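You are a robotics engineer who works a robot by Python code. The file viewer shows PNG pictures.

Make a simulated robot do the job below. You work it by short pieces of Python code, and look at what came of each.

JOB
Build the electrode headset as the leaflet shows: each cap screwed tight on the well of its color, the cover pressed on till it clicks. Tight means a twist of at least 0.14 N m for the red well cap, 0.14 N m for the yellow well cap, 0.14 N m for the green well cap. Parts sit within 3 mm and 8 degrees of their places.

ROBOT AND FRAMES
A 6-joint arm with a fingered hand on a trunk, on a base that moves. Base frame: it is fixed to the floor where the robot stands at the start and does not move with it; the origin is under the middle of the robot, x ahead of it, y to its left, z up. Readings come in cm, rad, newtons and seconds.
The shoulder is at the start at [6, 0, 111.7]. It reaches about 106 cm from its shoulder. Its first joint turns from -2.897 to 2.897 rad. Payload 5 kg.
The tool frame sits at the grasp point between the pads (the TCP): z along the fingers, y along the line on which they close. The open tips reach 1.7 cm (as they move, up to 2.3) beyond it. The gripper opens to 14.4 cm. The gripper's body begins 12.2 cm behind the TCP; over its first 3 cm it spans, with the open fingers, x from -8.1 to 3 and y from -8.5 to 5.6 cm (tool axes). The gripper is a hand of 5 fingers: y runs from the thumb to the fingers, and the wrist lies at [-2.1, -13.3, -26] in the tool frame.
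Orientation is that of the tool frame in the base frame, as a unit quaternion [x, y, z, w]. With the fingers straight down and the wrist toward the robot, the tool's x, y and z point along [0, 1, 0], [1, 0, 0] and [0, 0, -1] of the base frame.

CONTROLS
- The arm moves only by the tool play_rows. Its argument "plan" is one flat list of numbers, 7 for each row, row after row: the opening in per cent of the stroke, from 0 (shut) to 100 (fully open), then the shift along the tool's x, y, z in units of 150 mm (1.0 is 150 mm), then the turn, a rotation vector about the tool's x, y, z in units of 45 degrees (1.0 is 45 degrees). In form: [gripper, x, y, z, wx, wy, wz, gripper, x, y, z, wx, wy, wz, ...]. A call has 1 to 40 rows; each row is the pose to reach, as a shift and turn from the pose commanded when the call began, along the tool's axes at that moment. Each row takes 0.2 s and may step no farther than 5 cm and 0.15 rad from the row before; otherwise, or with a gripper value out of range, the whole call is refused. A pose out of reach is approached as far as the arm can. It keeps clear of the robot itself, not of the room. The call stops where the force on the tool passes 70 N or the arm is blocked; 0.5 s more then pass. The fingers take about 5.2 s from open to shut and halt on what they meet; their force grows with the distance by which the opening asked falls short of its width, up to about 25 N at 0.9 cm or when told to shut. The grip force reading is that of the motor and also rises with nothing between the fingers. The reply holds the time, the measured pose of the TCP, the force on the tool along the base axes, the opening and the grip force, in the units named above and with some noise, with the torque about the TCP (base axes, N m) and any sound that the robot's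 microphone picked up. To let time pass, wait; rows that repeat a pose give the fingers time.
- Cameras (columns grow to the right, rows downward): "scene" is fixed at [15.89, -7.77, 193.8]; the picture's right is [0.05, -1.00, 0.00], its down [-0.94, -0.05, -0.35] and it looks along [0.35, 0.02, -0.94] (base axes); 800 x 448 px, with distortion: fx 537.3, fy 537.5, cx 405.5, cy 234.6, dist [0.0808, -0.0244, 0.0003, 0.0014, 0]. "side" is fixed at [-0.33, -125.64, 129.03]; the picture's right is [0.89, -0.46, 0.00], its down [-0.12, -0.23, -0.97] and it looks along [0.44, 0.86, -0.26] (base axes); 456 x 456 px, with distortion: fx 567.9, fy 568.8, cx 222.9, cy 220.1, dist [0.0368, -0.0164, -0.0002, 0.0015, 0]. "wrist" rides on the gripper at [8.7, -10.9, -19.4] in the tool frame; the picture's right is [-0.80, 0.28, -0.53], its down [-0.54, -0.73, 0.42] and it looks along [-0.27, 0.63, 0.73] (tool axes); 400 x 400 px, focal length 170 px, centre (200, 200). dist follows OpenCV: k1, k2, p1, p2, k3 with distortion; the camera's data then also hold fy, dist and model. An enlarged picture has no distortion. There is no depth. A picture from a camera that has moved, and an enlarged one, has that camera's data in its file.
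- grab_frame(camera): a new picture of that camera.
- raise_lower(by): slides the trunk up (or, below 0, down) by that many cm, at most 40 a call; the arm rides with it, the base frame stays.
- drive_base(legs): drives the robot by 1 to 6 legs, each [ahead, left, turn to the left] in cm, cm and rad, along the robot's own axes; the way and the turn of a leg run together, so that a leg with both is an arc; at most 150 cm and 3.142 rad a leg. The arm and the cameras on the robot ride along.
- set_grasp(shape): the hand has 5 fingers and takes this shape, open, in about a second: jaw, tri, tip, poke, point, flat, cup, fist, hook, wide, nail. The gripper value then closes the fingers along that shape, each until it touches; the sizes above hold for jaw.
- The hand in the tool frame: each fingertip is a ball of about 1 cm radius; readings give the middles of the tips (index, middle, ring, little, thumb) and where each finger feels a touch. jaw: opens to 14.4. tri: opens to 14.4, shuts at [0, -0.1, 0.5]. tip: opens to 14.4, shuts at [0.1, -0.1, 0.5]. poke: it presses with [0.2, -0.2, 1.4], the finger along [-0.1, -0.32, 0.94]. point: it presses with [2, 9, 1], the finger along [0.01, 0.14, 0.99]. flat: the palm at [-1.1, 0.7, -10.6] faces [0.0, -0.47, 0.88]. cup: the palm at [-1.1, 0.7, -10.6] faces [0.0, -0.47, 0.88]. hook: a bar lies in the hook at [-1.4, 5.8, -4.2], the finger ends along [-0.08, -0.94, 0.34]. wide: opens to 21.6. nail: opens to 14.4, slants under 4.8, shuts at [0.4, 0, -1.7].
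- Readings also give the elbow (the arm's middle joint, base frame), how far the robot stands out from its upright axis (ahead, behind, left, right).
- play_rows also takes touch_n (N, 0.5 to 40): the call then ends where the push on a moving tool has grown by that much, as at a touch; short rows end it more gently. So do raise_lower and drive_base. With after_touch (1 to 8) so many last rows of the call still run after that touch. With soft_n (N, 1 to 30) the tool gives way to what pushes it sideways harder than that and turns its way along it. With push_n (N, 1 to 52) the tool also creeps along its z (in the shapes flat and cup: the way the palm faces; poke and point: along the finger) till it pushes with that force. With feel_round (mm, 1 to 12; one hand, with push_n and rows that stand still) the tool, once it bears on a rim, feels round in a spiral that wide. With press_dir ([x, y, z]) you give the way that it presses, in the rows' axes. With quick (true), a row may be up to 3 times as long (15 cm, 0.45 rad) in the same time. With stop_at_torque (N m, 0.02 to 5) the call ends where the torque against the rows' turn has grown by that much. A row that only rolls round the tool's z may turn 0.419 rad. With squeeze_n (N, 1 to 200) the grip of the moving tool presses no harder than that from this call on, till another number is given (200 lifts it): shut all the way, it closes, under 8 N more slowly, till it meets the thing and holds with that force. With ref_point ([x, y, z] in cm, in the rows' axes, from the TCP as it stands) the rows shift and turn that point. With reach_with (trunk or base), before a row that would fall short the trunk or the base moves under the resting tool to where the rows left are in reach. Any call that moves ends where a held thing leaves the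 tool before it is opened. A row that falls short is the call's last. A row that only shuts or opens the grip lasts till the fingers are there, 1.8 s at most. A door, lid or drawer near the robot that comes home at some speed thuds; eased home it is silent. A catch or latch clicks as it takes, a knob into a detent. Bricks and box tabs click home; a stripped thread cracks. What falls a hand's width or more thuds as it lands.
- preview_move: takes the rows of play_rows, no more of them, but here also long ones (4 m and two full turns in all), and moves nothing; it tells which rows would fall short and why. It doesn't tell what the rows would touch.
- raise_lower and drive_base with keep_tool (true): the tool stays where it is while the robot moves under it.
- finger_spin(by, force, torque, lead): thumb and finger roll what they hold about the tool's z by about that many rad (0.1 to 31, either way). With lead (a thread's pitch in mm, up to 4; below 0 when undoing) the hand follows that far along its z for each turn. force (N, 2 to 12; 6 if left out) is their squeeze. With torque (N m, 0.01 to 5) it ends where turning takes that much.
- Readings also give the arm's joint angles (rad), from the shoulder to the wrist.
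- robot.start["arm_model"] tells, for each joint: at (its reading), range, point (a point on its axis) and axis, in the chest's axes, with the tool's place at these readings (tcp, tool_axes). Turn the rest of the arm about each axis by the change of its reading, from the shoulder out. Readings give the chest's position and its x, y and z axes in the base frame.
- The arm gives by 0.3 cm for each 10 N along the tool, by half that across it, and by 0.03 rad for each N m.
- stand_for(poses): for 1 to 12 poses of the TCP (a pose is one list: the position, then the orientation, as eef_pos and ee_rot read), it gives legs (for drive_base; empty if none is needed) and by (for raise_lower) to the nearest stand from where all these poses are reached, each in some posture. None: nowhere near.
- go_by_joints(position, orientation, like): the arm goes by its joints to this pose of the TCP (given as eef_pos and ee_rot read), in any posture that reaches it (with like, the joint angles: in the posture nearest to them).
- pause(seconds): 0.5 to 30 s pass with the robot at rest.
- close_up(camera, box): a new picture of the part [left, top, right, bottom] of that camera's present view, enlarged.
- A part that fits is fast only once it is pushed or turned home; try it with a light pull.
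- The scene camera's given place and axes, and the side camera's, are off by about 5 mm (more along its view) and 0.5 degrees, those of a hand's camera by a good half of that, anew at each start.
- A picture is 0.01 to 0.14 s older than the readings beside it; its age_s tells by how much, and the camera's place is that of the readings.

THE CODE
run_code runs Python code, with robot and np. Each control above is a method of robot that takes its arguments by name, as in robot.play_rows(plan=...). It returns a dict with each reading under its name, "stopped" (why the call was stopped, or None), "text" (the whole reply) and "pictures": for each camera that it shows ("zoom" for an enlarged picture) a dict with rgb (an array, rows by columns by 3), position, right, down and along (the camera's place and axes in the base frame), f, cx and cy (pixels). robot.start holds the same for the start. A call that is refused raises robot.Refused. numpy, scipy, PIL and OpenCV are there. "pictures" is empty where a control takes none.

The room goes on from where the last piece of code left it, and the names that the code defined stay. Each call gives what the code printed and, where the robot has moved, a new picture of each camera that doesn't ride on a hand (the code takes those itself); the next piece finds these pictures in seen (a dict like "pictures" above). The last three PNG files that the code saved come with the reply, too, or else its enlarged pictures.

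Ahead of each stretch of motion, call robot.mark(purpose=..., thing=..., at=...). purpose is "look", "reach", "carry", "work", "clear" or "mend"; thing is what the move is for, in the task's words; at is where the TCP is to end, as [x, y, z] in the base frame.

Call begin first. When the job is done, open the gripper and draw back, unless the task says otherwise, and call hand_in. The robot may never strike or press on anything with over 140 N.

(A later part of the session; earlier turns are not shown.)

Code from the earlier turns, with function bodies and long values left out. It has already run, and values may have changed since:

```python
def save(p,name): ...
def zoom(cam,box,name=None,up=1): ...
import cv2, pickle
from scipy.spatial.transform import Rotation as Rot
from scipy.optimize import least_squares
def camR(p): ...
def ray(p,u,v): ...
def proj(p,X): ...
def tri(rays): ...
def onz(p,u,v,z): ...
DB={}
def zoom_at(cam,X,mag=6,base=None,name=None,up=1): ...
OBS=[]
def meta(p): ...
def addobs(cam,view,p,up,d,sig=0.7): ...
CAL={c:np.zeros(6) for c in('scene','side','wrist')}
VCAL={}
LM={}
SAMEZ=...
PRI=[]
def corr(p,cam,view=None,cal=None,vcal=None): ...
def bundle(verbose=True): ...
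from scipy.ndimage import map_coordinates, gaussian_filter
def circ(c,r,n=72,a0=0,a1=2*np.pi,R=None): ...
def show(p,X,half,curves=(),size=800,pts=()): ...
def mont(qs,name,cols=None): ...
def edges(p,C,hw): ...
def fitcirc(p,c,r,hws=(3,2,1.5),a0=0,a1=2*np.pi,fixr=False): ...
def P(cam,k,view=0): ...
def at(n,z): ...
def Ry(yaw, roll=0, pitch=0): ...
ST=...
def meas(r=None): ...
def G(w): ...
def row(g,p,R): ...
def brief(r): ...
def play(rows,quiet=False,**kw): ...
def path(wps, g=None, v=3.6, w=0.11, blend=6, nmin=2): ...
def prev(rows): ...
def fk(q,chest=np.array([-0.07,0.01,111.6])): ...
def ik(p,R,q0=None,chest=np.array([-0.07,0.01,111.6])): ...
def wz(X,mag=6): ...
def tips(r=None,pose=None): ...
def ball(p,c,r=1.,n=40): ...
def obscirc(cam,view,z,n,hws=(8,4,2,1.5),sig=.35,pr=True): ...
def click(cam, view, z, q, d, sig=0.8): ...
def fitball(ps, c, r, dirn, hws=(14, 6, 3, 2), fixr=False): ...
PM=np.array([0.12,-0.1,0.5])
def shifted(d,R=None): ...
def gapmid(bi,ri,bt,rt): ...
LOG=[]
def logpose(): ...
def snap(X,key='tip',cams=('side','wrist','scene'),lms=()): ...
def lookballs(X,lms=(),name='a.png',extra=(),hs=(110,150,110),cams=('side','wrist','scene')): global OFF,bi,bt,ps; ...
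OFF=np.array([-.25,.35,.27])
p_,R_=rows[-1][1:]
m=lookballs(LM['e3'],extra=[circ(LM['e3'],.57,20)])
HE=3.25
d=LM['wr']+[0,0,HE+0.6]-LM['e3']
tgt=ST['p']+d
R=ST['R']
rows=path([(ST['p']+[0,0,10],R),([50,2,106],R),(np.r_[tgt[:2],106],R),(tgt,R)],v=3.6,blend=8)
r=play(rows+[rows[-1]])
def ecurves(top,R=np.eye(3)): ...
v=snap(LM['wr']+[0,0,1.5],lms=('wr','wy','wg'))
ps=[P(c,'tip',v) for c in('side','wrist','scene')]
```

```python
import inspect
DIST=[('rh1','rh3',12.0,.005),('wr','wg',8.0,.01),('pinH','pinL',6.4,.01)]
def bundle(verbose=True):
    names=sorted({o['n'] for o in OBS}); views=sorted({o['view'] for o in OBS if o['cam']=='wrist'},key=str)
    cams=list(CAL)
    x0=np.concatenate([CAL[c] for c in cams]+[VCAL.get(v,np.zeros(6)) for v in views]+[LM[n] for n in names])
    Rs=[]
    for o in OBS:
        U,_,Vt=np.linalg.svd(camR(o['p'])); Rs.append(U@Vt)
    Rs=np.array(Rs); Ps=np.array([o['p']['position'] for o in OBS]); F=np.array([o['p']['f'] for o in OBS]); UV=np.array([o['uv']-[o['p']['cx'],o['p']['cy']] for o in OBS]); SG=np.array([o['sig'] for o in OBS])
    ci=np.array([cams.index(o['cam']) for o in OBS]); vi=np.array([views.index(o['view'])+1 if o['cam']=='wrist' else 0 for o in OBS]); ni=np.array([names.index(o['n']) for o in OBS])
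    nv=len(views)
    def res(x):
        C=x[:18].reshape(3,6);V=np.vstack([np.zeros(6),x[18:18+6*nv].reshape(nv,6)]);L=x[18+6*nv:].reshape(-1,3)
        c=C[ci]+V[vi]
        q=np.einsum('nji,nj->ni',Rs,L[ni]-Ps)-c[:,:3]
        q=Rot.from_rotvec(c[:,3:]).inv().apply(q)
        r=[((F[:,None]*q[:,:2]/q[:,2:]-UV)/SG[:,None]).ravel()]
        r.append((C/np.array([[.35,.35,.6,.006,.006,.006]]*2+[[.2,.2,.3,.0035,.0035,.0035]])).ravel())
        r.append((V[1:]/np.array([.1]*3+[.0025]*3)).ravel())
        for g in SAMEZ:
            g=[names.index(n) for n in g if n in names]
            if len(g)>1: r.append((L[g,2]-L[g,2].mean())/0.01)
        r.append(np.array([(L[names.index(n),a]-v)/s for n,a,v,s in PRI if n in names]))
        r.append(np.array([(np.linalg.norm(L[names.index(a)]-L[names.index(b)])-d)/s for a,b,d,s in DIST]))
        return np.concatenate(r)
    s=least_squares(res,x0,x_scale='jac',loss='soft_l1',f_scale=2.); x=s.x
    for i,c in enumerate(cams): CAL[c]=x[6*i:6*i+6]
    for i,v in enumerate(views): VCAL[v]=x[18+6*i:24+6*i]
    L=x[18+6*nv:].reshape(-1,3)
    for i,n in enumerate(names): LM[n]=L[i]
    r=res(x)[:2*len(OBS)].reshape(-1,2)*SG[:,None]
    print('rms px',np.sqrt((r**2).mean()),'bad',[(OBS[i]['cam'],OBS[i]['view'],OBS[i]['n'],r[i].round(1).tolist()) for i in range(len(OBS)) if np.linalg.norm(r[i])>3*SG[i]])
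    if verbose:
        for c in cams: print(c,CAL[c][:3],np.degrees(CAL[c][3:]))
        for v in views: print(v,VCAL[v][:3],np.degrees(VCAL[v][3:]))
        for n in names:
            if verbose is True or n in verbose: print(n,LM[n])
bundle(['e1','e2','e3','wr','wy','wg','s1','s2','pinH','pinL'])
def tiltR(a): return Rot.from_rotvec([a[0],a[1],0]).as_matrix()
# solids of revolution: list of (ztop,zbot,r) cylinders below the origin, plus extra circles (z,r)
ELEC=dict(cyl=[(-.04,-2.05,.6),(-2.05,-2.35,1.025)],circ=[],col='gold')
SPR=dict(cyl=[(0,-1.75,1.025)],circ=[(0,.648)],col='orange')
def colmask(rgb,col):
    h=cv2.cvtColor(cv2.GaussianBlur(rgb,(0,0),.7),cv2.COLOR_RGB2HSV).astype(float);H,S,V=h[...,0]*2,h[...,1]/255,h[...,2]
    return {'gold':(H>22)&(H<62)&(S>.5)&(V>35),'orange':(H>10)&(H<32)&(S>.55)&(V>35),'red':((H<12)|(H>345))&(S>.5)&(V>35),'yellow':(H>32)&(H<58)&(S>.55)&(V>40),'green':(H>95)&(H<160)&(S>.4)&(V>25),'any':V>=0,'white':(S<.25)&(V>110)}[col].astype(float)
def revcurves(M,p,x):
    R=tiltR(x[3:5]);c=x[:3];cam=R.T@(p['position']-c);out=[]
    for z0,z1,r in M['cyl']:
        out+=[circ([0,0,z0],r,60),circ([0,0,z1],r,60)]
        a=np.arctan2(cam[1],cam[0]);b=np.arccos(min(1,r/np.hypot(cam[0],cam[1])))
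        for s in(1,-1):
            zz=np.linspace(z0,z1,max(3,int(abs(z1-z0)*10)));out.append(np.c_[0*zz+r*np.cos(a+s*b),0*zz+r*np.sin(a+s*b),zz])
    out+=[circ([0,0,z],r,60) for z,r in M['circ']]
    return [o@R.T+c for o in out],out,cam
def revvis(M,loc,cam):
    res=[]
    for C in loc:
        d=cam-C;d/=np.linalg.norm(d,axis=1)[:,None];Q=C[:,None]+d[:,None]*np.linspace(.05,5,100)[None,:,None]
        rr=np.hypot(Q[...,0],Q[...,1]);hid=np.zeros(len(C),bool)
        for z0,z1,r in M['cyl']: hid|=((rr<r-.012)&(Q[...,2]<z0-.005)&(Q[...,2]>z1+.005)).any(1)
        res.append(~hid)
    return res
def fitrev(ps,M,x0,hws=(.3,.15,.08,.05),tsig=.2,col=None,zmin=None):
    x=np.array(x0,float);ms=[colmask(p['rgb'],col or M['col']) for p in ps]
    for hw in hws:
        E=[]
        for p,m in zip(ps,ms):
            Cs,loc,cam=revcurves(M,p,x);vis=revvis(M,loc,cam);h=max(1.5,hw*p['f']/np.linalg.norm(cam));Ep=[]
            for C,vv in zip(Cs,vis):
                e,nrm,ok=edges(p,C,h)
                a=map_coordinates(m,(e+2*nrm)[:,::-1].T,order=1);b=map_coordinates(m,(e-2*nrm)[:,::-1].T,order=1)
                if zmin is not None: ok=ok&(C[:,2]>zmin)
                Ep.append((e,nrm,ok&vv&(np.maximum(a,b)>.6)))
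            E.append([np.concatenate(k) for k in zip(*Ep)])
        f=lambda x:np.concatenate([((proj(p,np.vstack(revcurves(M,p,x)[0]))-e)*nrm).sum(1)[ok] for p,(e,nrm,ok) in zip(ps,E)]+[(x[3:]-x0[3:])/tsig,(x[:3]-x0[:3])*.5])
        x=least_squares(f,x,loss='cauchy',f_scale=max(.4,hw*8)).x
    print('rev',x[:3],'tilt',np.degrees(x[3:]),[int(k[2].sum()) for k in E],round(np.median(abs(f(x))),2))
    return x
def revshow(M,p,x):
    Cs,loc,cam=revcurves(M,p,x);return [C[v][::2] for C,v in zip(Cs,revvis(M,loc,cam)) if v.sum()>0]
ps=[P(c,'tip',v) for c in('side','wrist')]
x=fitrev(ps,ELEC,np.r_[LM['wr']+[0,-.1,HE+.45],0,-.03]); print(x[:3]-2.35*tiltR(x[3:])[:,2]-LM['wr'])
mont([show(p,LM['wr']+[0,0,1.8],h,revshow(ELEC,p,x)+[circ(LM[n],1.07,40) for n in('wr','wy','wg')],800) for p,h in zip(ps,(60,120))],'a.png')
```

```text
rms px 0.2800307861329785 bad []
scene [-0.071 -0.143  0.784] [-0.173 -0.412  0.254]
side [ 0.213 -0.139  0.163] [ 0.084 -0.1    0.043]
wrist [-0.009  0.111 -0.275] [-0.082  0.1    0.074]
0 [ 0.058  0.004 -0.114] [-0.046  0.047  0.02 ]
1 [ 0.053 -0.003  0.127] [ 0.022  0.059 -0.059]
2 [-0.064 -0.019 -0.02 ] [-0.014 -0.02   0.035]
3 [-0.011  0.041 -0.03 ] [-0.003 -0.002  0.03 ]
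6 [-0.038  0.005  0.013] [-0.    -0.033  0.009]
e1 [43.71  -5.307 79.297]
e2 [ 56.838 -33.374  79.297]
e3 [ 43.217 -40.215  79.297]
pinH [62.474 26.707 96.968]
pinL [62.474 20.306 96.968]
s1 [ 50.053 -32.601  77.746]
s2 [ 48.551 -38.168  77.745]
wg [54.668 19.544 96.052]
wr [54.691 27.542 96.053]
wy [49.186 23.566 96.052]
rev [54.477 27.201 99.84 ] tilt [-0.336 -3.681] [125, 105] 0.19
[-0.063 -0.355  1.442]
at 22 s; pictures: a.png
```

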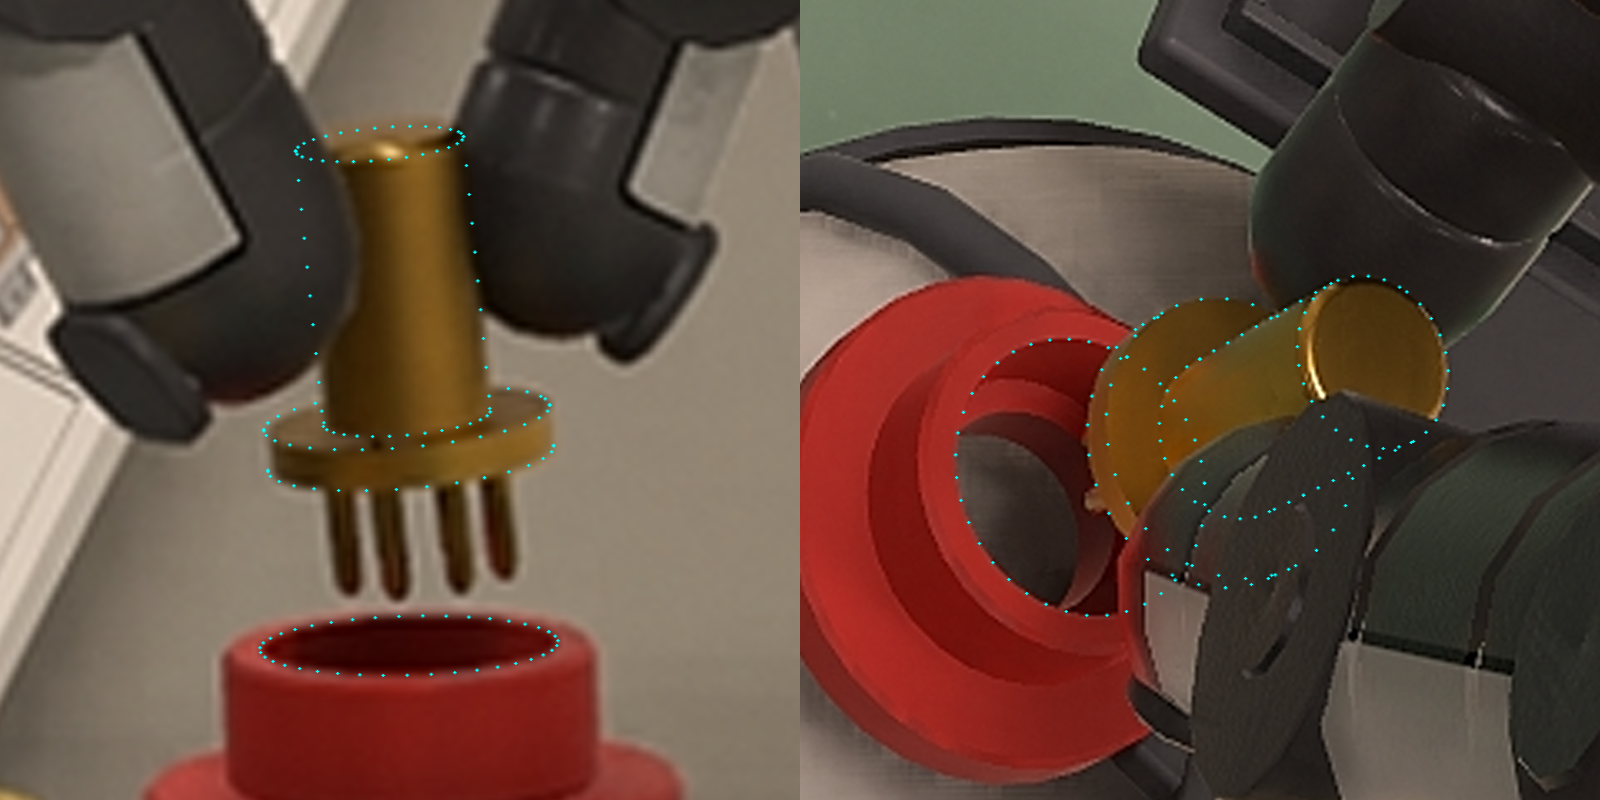

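```python
def moved(ref,target,dR=np.eye(3)):
    p=ST['p']+OFF
    return np.array(target)+dR@(p-ref)-OFF, dR@ST['R']
def localview(v,items,hws=(.3,.12,.06,.04)):
    # items: list of (picture, curve, colour); solves this wrist view's pose
    x=np.zeros(6)
    ms=[colmask(z['rgb'],c) for z,C,c in items]
    for hw in hws:
        E=[]
        for (z,C,c),m in zip(items,ms):
            p=corr(z,'wrist',v,vcal={v:x});e,nrm,ok=edges(p,C,max(1.5,hw*p['f']/np.linalg.norm(C.mean(0)-p['position'])))
            a=map_coordinates(m,(e+2*nrm)[:,::-1].T,order=1);b=map_coordinates(m,(e-2*nrm)[:,::-1].T,order=1)
            E.append((e,nrm,ok&(np.maximum(a,b)>.6)&(e>2).all(1)&(e<397).all(1)))
        f=lambda x:np.concatenate([((proj(corr(meta(z),'wrist',v,vcal={v:x}),C)-e)*nrm).sum(1)[ok] for (z,C,c),(e,nrm,ok) in zip(items,E)]+[x/np.array([.1]*3+[.0025]*3)*.25]*16)
        x=least_squares(f,x,loss='cauchy',f_scale=max(.4,hw*8),x_scale=[.1]*3+[.0025]*3).x
    VCAL[v]=x; print('view',x[:3],np.degrees(x[3:]),[int(k[2].sum()) for k in E],round(np.median(abs(f(x)[:-96])),2))
WCOL=dict(wr='red',wy='yellow',wg='green')
for n in WCOL:
    pz=P('scene','wells'); print(n,fitcirc(pz,LM[n]-[0,0,.95],1.96)[0]-LM[n],fitcirc(pz,LM[n]-[0,0,.95],1.96)[1:],fitcirc(pz,LM[n]-[0,0,.95],.83,a0=-.3,a1=1.8)[0]-LM[n])
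def wellview(n,dz=1.5,use=('wr','wy','wg')):
    logpose(); v=snap(LM[n]+[0,0,dz]); wb=robot.grab_frame(camera='wrist')['pictures']['wrist']; items=[]
    for k in use:
        z=DB[('wrist',v,'tip')] if k==n else zoom_at('wrist',LM[k],6,wb); DB[('wrist',v,k)]=z
        items.append((z,circ(LM[k],1.072,90),WCOL[k]))
    localview(v,items); return v
def lookin(n,M,x0,dz=1.5,use=('wr','wy'),cams=('side','wrist'),**kw):
    global ps,v
    v=wellview(n,dz,set(use)|{n}); ps=[P(c,'tip',v) for c in cams]
    x=fitrev(ps,M,x0,**kw)
    mont([show(p,LM[n]+[0,0,dz],h,revshow(M,p,x)+[circ(LM[k],1.07,40) for k in('wr','wy','wg')],640) for p,h in zip(ps,(65,130,100))],'a.png')
    return x
ref=x[:3]-2.35*tiltR(x[3:])[:,2]
rows=path([moved(ref,LM['wr']+[0,0,.25],tiltR(x[3:]).T)],v=.5,nmin=3)
r=play(rows+[rows[-1]])
x=lookin('wr',ELEC,np.r_[LM['wr']+[0,0,2.6],0,0],1.0); ref=x[:3]-2.35*tiltR(x[3:])[:,2]; print(ref-LM['wr'])
```

```text
wr [-0.047 -0.045 -0.95 ] (np.float64(1.941897260339486), np.float64(0.010058644954134367), np.float64(0.9222222222222223)) [-0.017 -0.019 -0.95 ]
wy [-0.042 -0.036 -0.95 ] (np.float64(1.943185986780066), np.float64(0.019729950276040395), np.float64(0.9444444444444444)) [-0.015 -0.016 -0.95 ]
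wg [-0.049 -0.025 -0.95 ] (np.float64(1.9428216267067764), np.float64(0.21422303269365325), np.float64(0.9)) [-0.021 -0.01  -0.95 ]
t 23.8 pos [55.04, 26.9, 98.48] q [0.707, 0.707, 0.0, -0.001] F [-0.1, 1.2, -1.3] T [-0.01, 0.03, -0.02] w 0.6 gf 4.9 stopped None
  tips [[0.12, 1.37, 0.55], [0.01, -1.42, 0.5]] q [-0.604, -0.038, 0.0, 1.574, -0.75, 1.278, 0.342] {'touch': [[0.07, 0.55, 0.61], None, None, None, [-0.02, -0.54, 0.4]], "joints allow a turn about the tool's z of": [1.396, -2.269]}
view [-0.084 -0.07  -0.018] [ 0.036 -0.044 -0.024] [90, 34] 0.15
rev [54.748 27.535 98.691] tilt [-0.321 -1.455] [109, 94] 0.3
[ 0.116 -0.02   0.288]
at 24 s; pictures: scene, side, a.png
```

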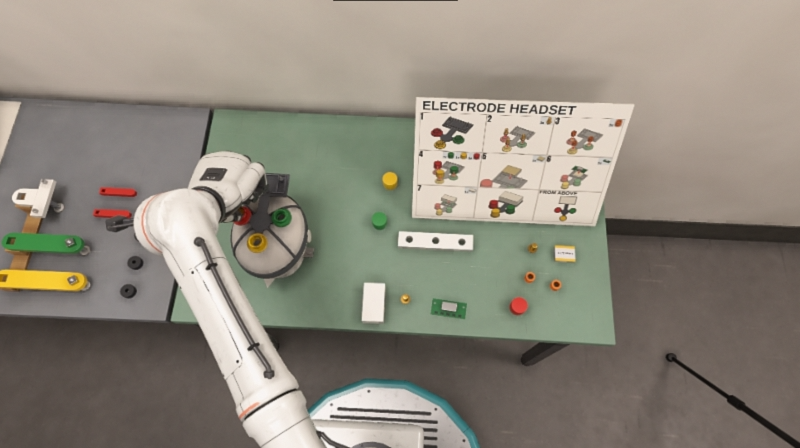

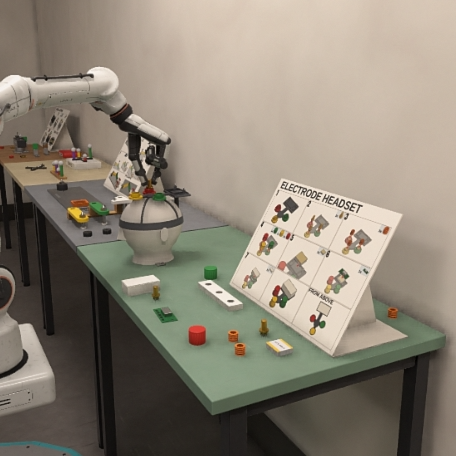

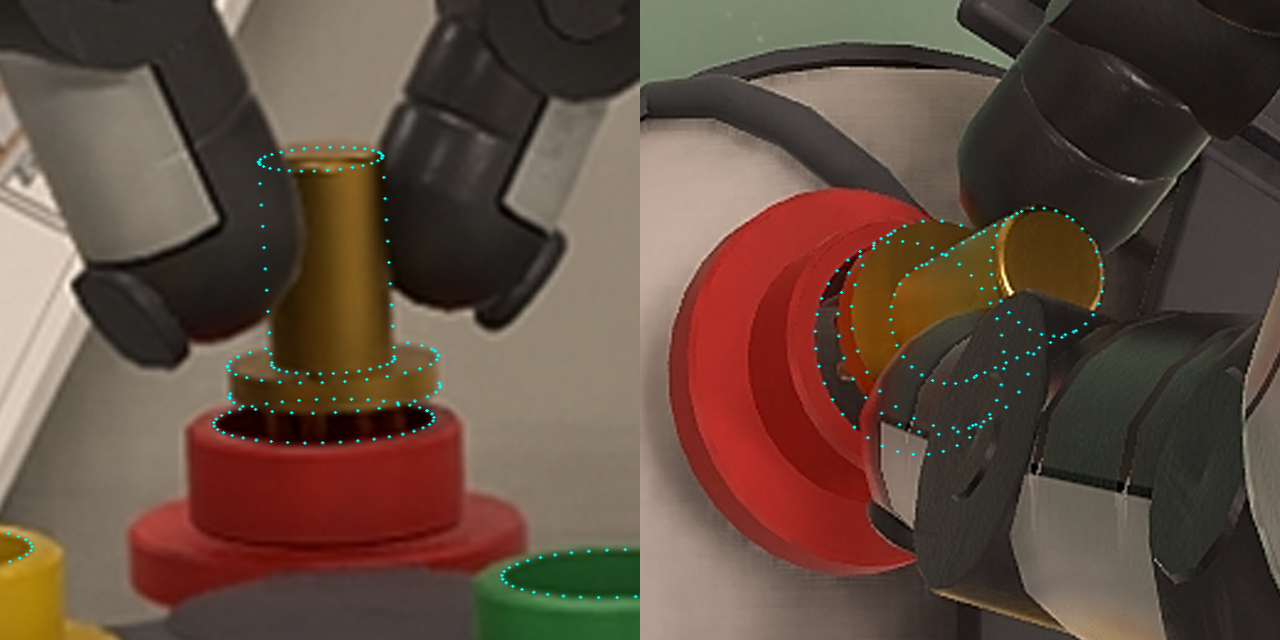

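```python
rows=path([moved(ref,LM['wr']+[0,0,.12],tiltR(x[3:]*.6).T)],v=.5,nmin=2)
r=play(rows+[rows[-1]])
x=lookin('wr',ELEC,np.r_[LM['wr']+[0,0,2.5],0,0],1.0); ref=x[:3]-2.35*tiltR(x[3:])[:,2]; print(ref-LM['wr'])
```

```text
t 24.9 pos [55.1, 27.03, 98.33] q [0.707, 0.707, -0.005, -0.008] F [0.1, -0.2, -0.3] T [0.01, -0.02, -0.02] w 0.45 gf 5.1 stopped None
  tips [[0.2, 1.28, 0.6], [0.02, -1.43, 0.39]] q [-0.599, -0.03, 0.0, 1.564, -0.737, 1.29, 0.326] {'touch': [[0.05, 0.74, 0.64], None, None, None, [0.01, -0.47, 0.52]], "joints allow a turn about the tool's z of": [1.396, -2.269]}
view [-0.068  0.048  0.03 ] [-0.05   0.01   0.054] [90, 31] 0.15
rev [54.776 27.594 98.475] tilt [-0.692  1.925] [98, 90] 0.27
[0.006 0.023 0.074]
at 25 s; pictures: scene, side, a.png
```

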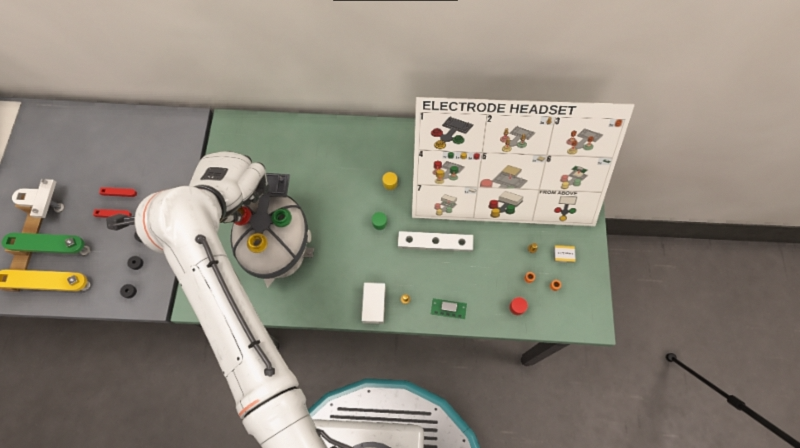

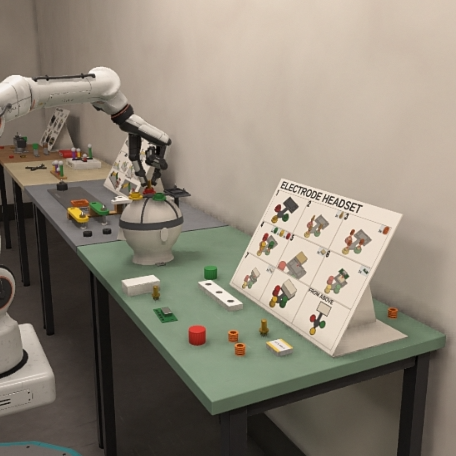

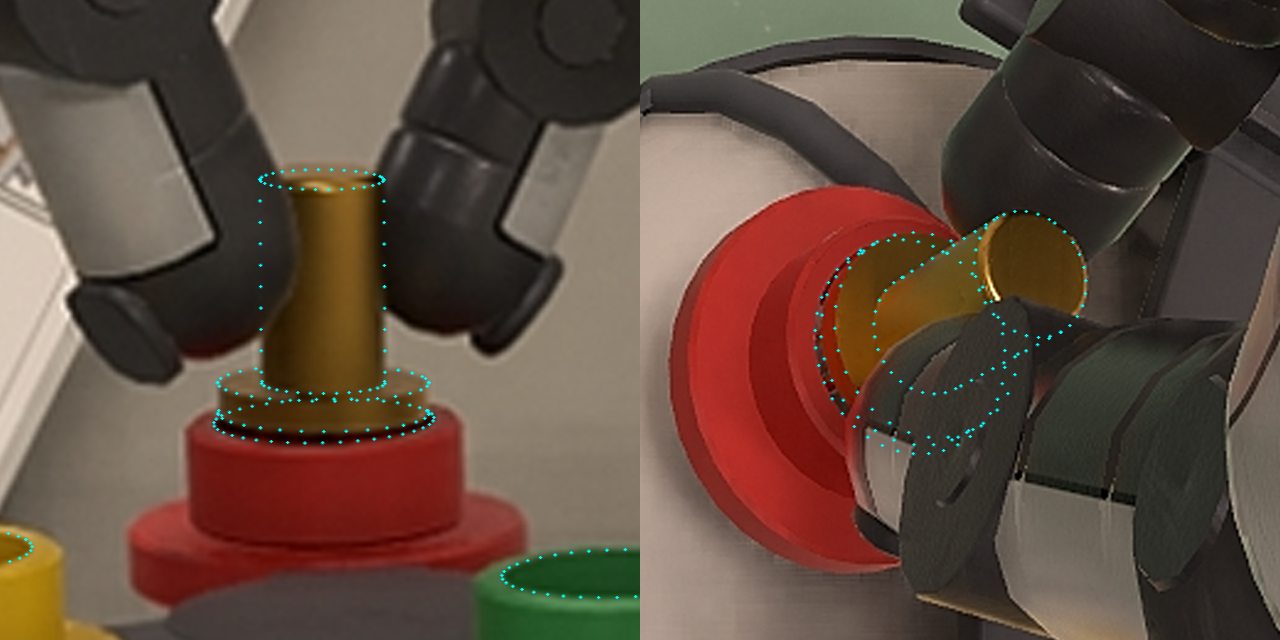

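```python
def line(d,n,g=None):
    return [(ST['g'] if g is None else g,ST['p']+np.array(d,float)*(i+1)/n,ST['R']) for i in range(n)]
def peek(X,hs=(65,130,100),name='a.png',size=560,extra=()):
    global v
    v=snap(X); mont([show(P(c,'tip',v),X,h,extra,size) for c,h in zip(('side','wrist','scene'),hs)],name)
r=play(line([0,0,-.72],5),touch_n=2.5)
peek(LM['wr']+[0,0,.7])
```

```text
t 26.2 pos [55.02, 26.96, 97.61] q [0.707, 0.707, -0.005, -0.009] F [-1.0, 0.2, 0.4] T [0.0, 0.07, -0.01] w 0.7 gf 5.1 stopped None
  tips [[0.2, 1.28, 0.6], [-0.15, -1.38, 0.44]] q [-0.597, -0.03, 0.0, 1.583, -0.731, 1.269, 0.34] {'touch': [[0.09, 0.63, 0.54], None, None, None, [0.06, -0.51, 0.5]], "joints allow a turn about the tool's z of": [1.396, -2.269]}
at 26 s; pictures: scene, side, a.png
```

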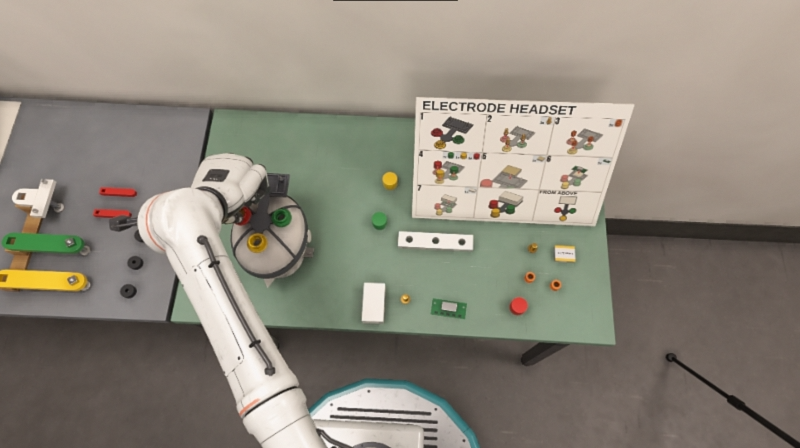

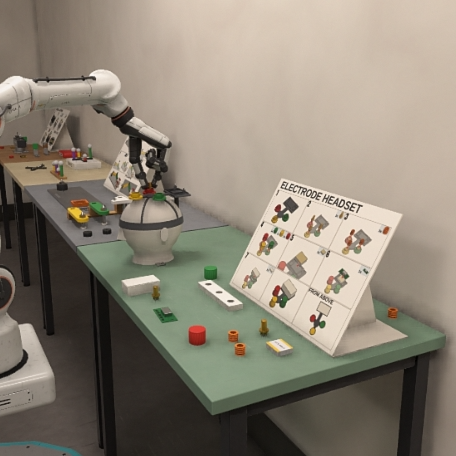

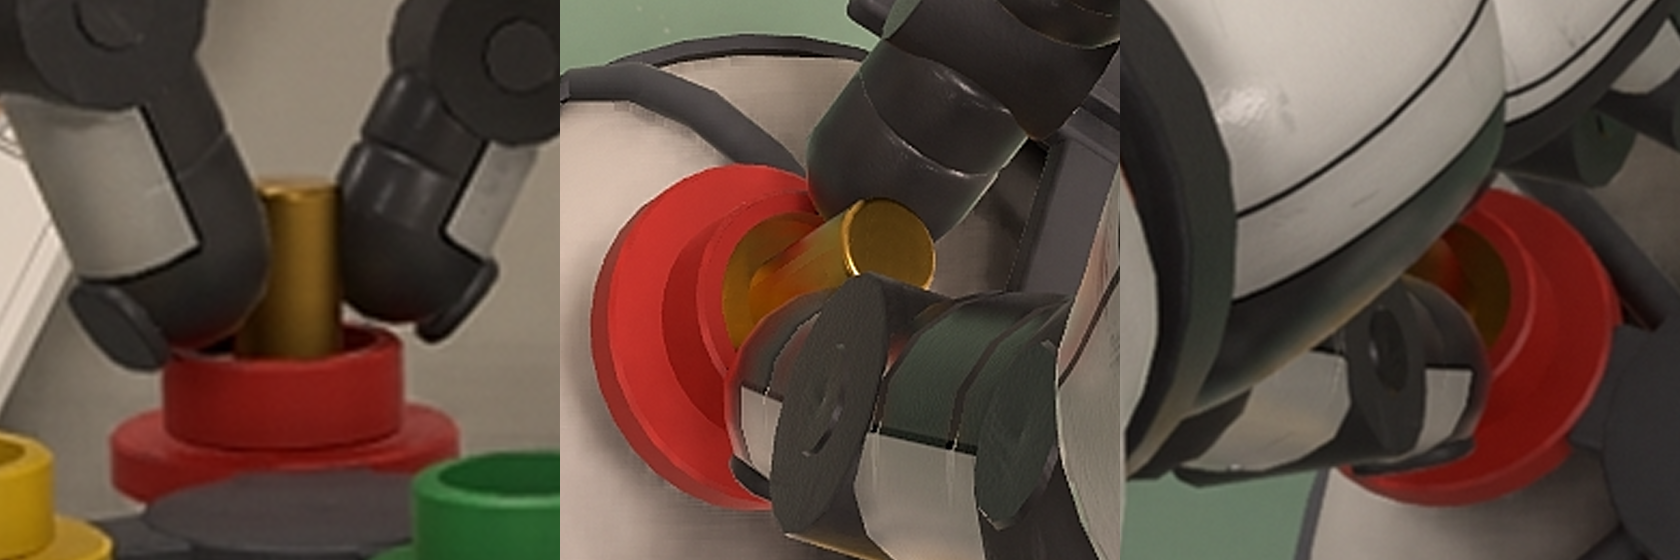

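```python
cg_=LOG[4]; print(cg_[0],cg_[2][0])
PO=cg_[0]+cg_[1]@PM-(LM['e3']+[0,0,-.55]); print('cmd pinch - seen pinch',PO)
def pinchpose(X,R): return np.array(X)+PO-R@PM,R
OFF=-PO+[0,0,0]
robot.mark(purpose='clear',thing='electrode',at=list(ST['p']+[0,0,6]))
r=play([(G(2.4),ST['p'],ST['R'])],quiet=True)
tp,R=pinchpose(LM['e2']+[0,0,-.55],Ry(0,pitch=-1))
robot.mark(purpose='reach',thing='electrode',at=list(tp))
rows=path([(ST['p']+[0,0,8],R),([53,0,104],R),(tp+[0,0,11],R),(tp,R)],blend=8); print(len(rows))
r=play(rows+[rows[-1]])
m=lookballs(LM['e2'],('s1','s2','cr','rh3','rh1')); print('err',LM['e2']+[0,0,-.55]-m)
def fixedlook(X,hs=(65,100),name='b.png',size=560,extra=()):
    zs=[corr(zoom_at(c,np.array(X,float)),c) for c in('side','scene')]
    mont([show(p,X,h,extra,size) for p,h in zip(zs,hs)],name); return zs
zs_=fixedlook(LM['wr']+[0,0,.5],extra=[circ(LM['wr']+[0,0,1.45],.57,20)])
```

```text
[ 43.337 -40.793  79.187] [ 43.44 -40.79  79.2 ]
cmd pinch - seen pinch [ 0.052 -0.458 -0.065]
27
t 34.4 pos [56.97, -33.92, 79.2] q [0.708, 0.706, 0.004, 0.004] F [0.2, 0.0, -0.6] T [-0.01, -0.03, 0.01] w 2.3 gf 0.0 stopped None
  tips [[0.16, 2.21, 0.67], [-0.02, -2.32, 0.51]] q [0.77, 0.246, 0.0, 1.714, 0.403, 0.915, -1.382] {"joints allow a turn about the tool's z of": [0.524, -1.396]}
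wrist s1 [-0.1   -0.032  0.   ] 0.653 0.01 1.0
wrist s2 [-0.096 -0.041  0.   ] 0.652 0.04 1.0
wrist cr [-0.111 -0.025  0.   ] 1.716 0.23 0.8
wrist rh3 [-0.105 -0.009  0.   ] 0.854 0.23 1.0
rms px 0.2763044453771148 bad []
ball [ 58.983 -33.636  78.748   0.98 ] [39, 48, 21] 0.23745759198226085
ball [ 54.353 -33.727  78.844   1.12 ] [37, 26, 16] 0.26417800274545156
off [-0.205  0.13   0.193] [-0.303  0.207  0.18 ]
err [ 0.085  0.304 -0.036]
at 34 s; pictures: scene, side, a.png, b.png
```

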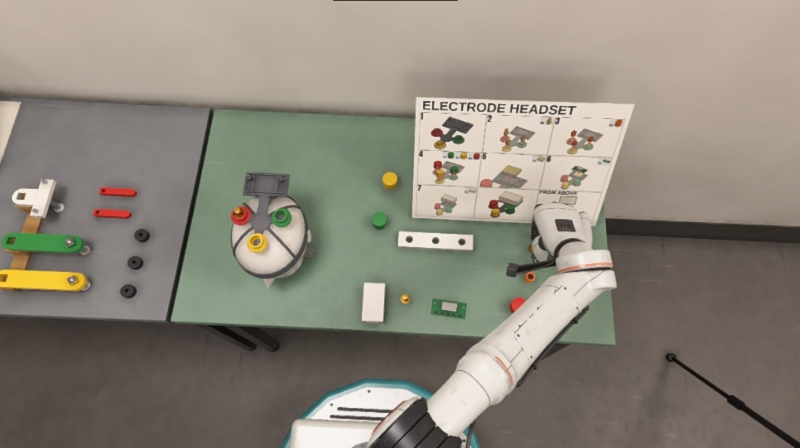

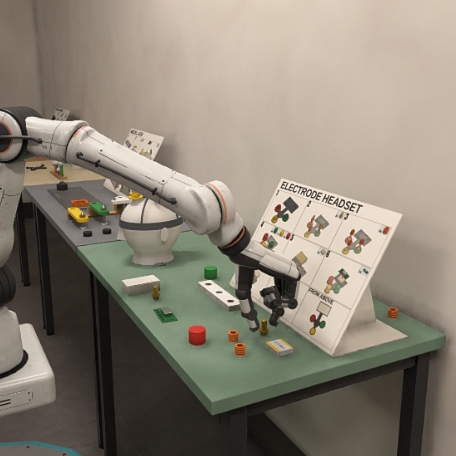

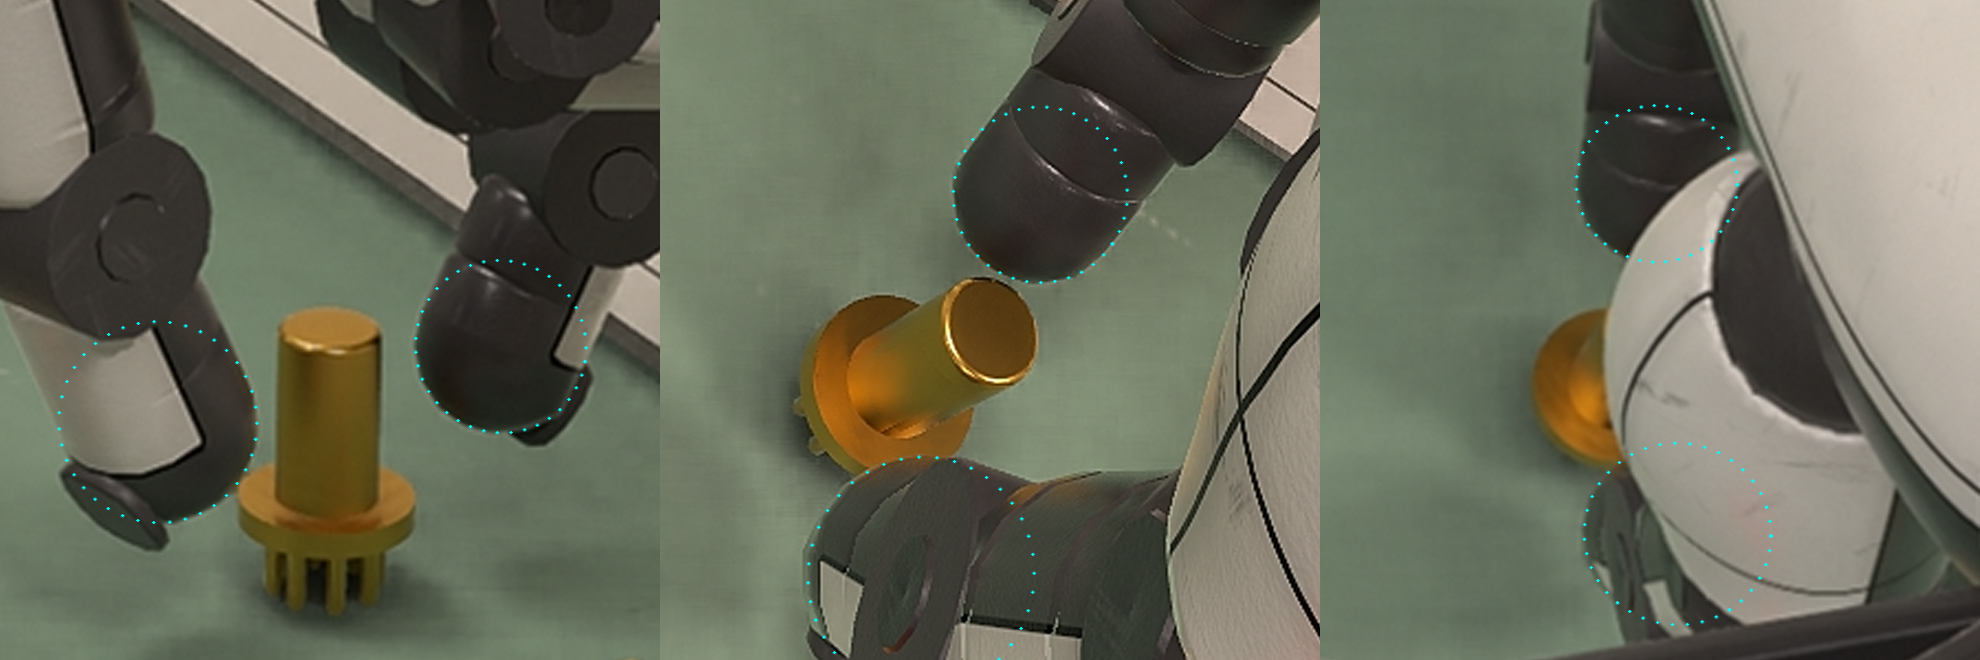

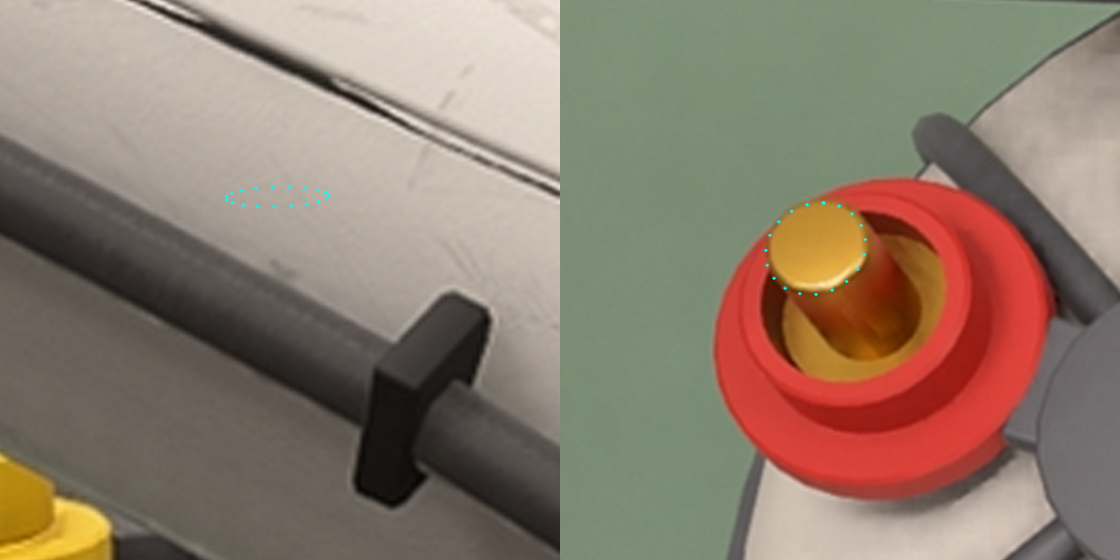

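```python
def grab(d,sq=5,n=3):
    rows=path([shifted(d)],v=1.0,nmin=2); p_,R_=rows[-1][1:]
    return play(rows+[(0,p_,R_)]*n,squeeze_n=sq)
r=grab([.06,.31,-.02])
peek(LM['e2']-[0,0,1],hs=(100,140,100),size=480)
```

```text
t 36.8 pos [56.99, -33.61, 79.3] q [0.707, 0.707, 0.004, 0.004] F [0.3, -0.2, 0.3] T [0.0, -0.02, 0.02] w 0.8 gf 5.0 stopped None
  tips [[0.1, 1.43, 0.6], [-0.03, -1.44, 0.39]] q [0.763, 0.239, 0.0, 1.723, 0.403, 0.909, -1.375] {'mean force': [-0.05, -0.15, -0.09], 'touch': [[0.02, 0.66, 0.44], None, None, None, [-0.2, -0.51, 0.48]], "joints allow a turn about the tool's z of": [0.524, -1.396]}
at 37 s; pictures: scene, side, a.png
```

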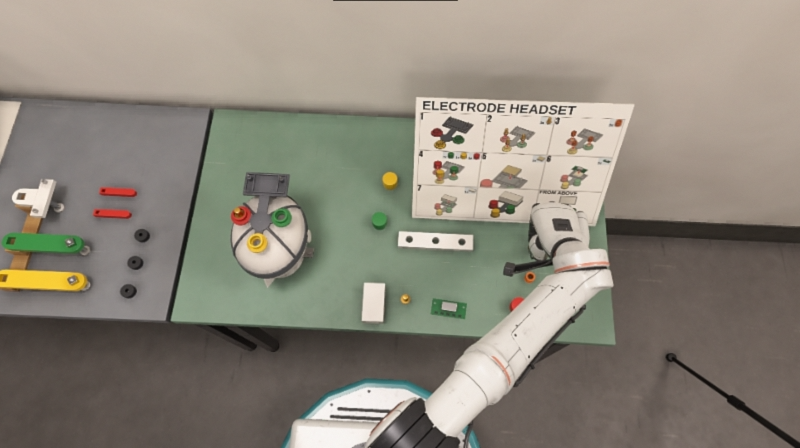

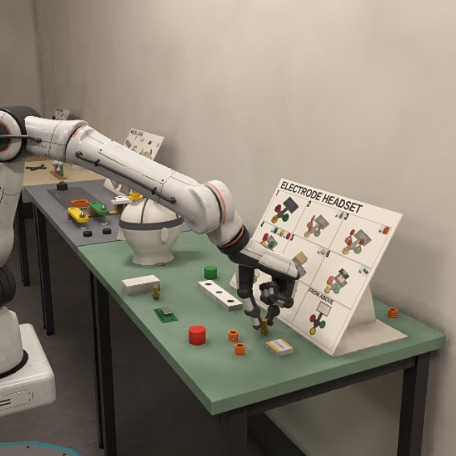

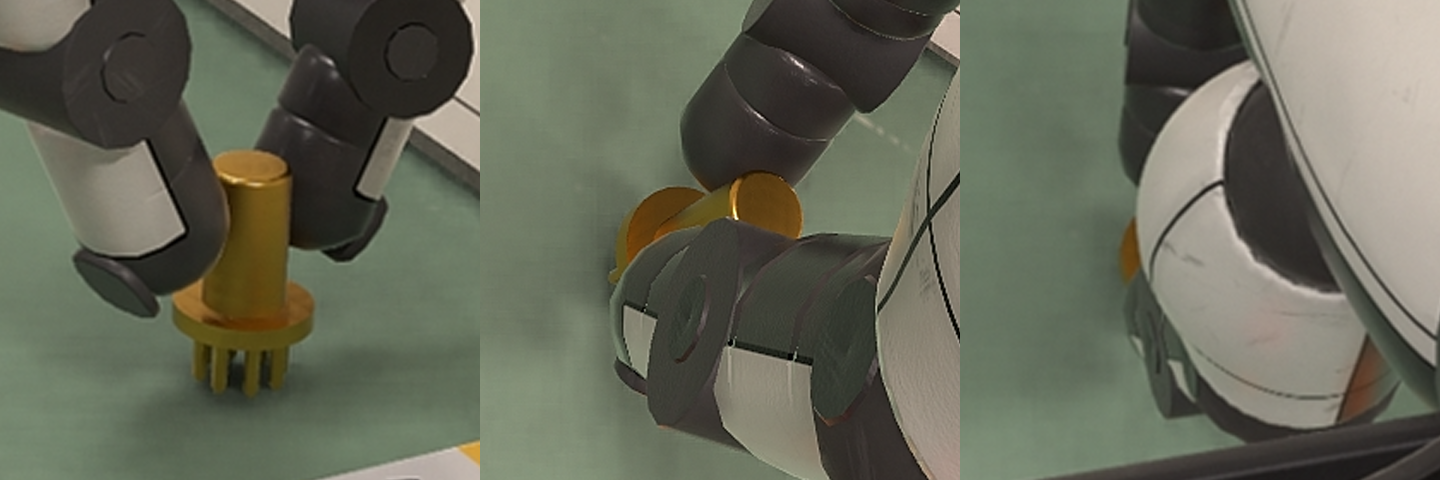

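```python
def carry(src,dst,dz,thing,via=None,R=None,up=10,top=105):
    tgt=ST['p']+LM[dst]+[0,0,dz]-LM[src]; R=ST['R']
    robot.mark(purpose='carry',thing=thing,at=list(tgt))
    rows=path([(ST['p']+[0,0,up],R)]+([(via,R)] if via is not None else [])+[(np.r_[tgt[:2],top],R),(tgt,R)],blend=8)
    return play(rows+[rows[-1]])
r=carry('e2','wg',HE+.5,'electrode',via=[54,2,105])
x=lookin('wg',ELEC,np.r_[LM['wg']+[0,0,HE+.45],0,0.03],1.6); ref=x[:3]-2.35*tiltR(x[3:])[:,2]; print(ref-LM['wg'])
```

```text
t 42.5 pos [55.08, 19.3, 99.51] q [0.707, 0.707, 0.004, 0.005] F [0.5, 0.1, -0.3] T [0.01, 0.01, -0.01] w 0.8 gf 4.7 stopped None
  tips [[0.1, 1.43, 0.6], [0.07, -1.44, 0.36]] q [-0.452, -0.152, 0.0, 1.665, -0.653, 1.225, 0.192] {'touch': [[-0.08, 0.72, 0.58], None, None, None, [-0.12, -0.48, 0.48]], "joints allow a turn about the tool's z of": [1.571, -2.094]}
view [ 0.001  0.042 -0.004] [-0.06   0.089 -0.033] [39, 88, 72] 0.14
rev [54.896 19.553 99.836] tilt [0.186 1.348] [108, 95] 0.3
[0.182 0.022 1.425]
at 43 s; pictures: scene, side, a.png
```

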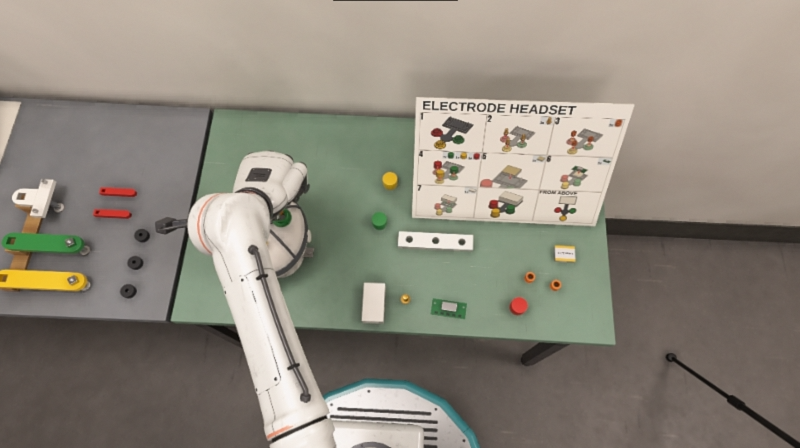

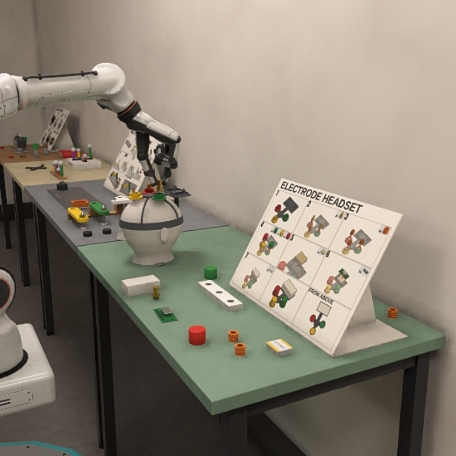

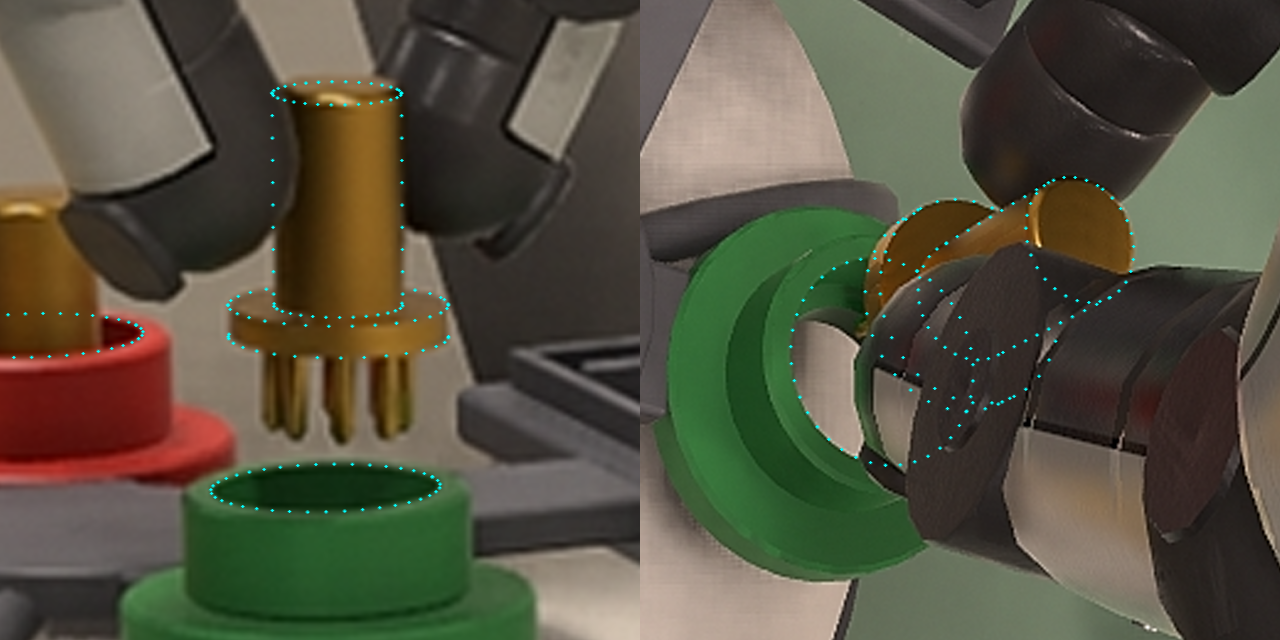

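```python
def put_e(n):
    global x,ref,r
    rows=path([moved(ref,LM[n]+[0,0,.15],tiltR(x[3:]*.7).T)],v=.5,nmin=2)
    r=play(rows+[rows[-1]],quiet=True)
    x=lookin(n,ELEC,np.r_[LM[n]+[0,0,2.5],0,0],1.0); ref=x[:3]-2.35*tiltR(x[3:])[:,2]; e=ref-LM[n]; print('offset',e)
    if np.hypot(*e[:2])<.045:
        r=play(line([0,0,-.65-e[2]],5),touch_n=2.5); peek(LM[n]+[0,0,.7],name='b.png',size=480)
put_e('wg')
```

```text
view [-0.121 -0.048 -0.098] [-0.03  -0.012  0.033] [35, 89, 69] 0.16
rev [54.575 19.453 98.559] tilt [0.095 0.536] [127, 86] 0.27
offset [-0.106 -0.081  0.148]
at 44 s; pictures: scene, side, a.png
```

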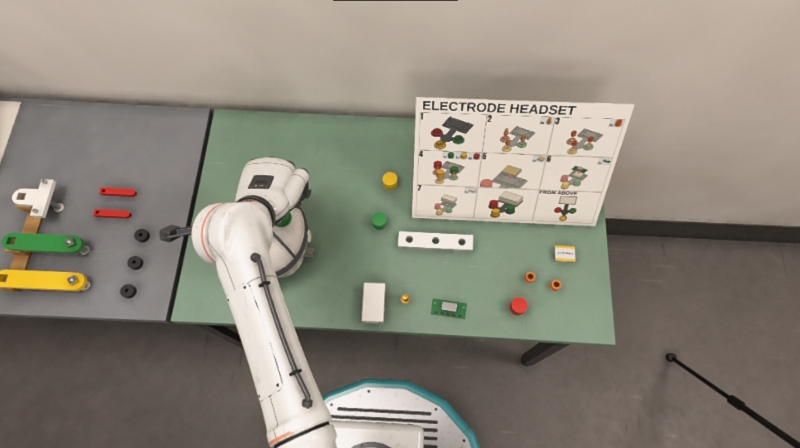

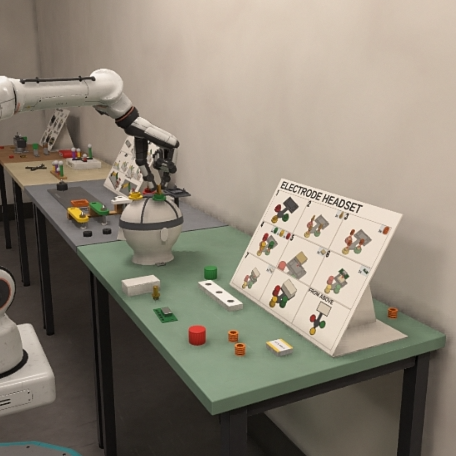

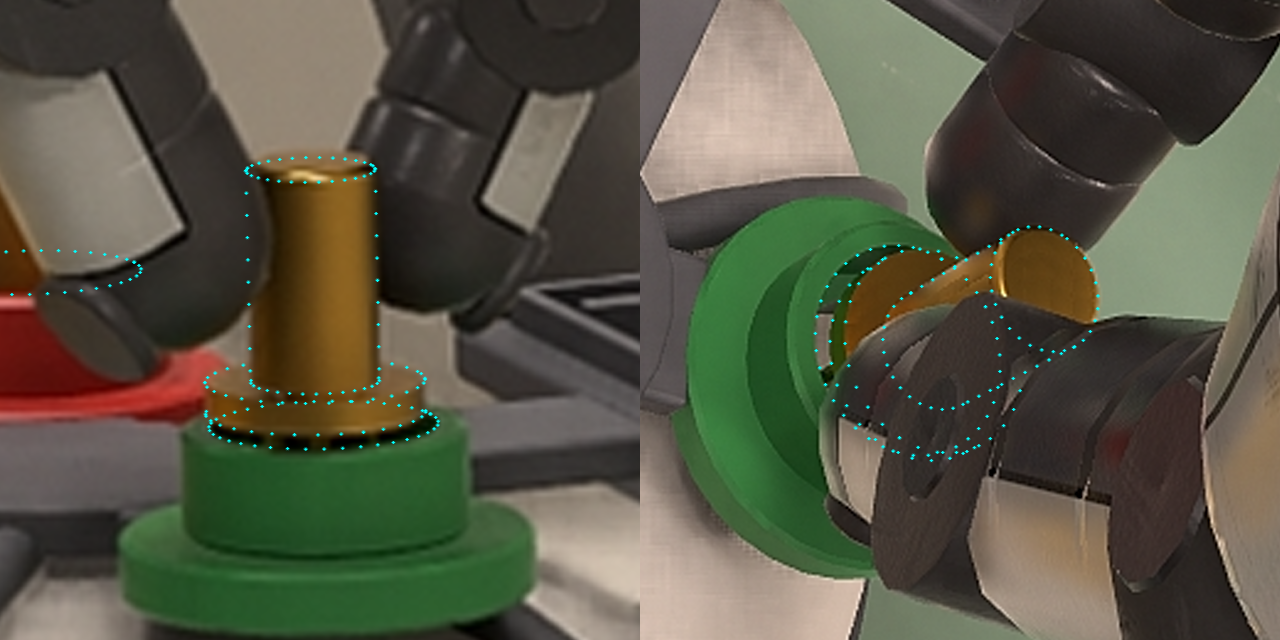

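```python
def put_e(n,h=.15,k=.7,tol=.045):
    global x,ref,r
    rows=path([moved(ref,LM[n]+[0,0,h],tiltR(x[3:]*k).T)],v=.5,nmin=2)
    r=play(rows+[rows[-1]],quiet=True)
    x=lookin(n,ELEC,np.r_[LM[n]+[0,0,2.35+h],0,0],1.0); ref=x[:3]-2.35*tiltR(x[3:])[:,2]; e=ref-LM[n]; print('offset',e)
    if np.hypot(*e[:2])<tol:
        r=play(line([0,0,-.65-e[2]],5),touch_n=2.5); peek(LM[n]+[0,0,.7],name='b.png',size=480); return True
put_e('wg',.08,0)
```

```text
view [-0.044 -0.072 -0.125] [ 0.013  0.01  -0.041] [21, 87, 71] 0.16
rev [54.721 19.555 98.509] tilt [ 0.159 -0.028] [129, 84] 0.32
offset [0.063 0.023 0.097]
at 45 s; pictures: scene, side, a.png
```

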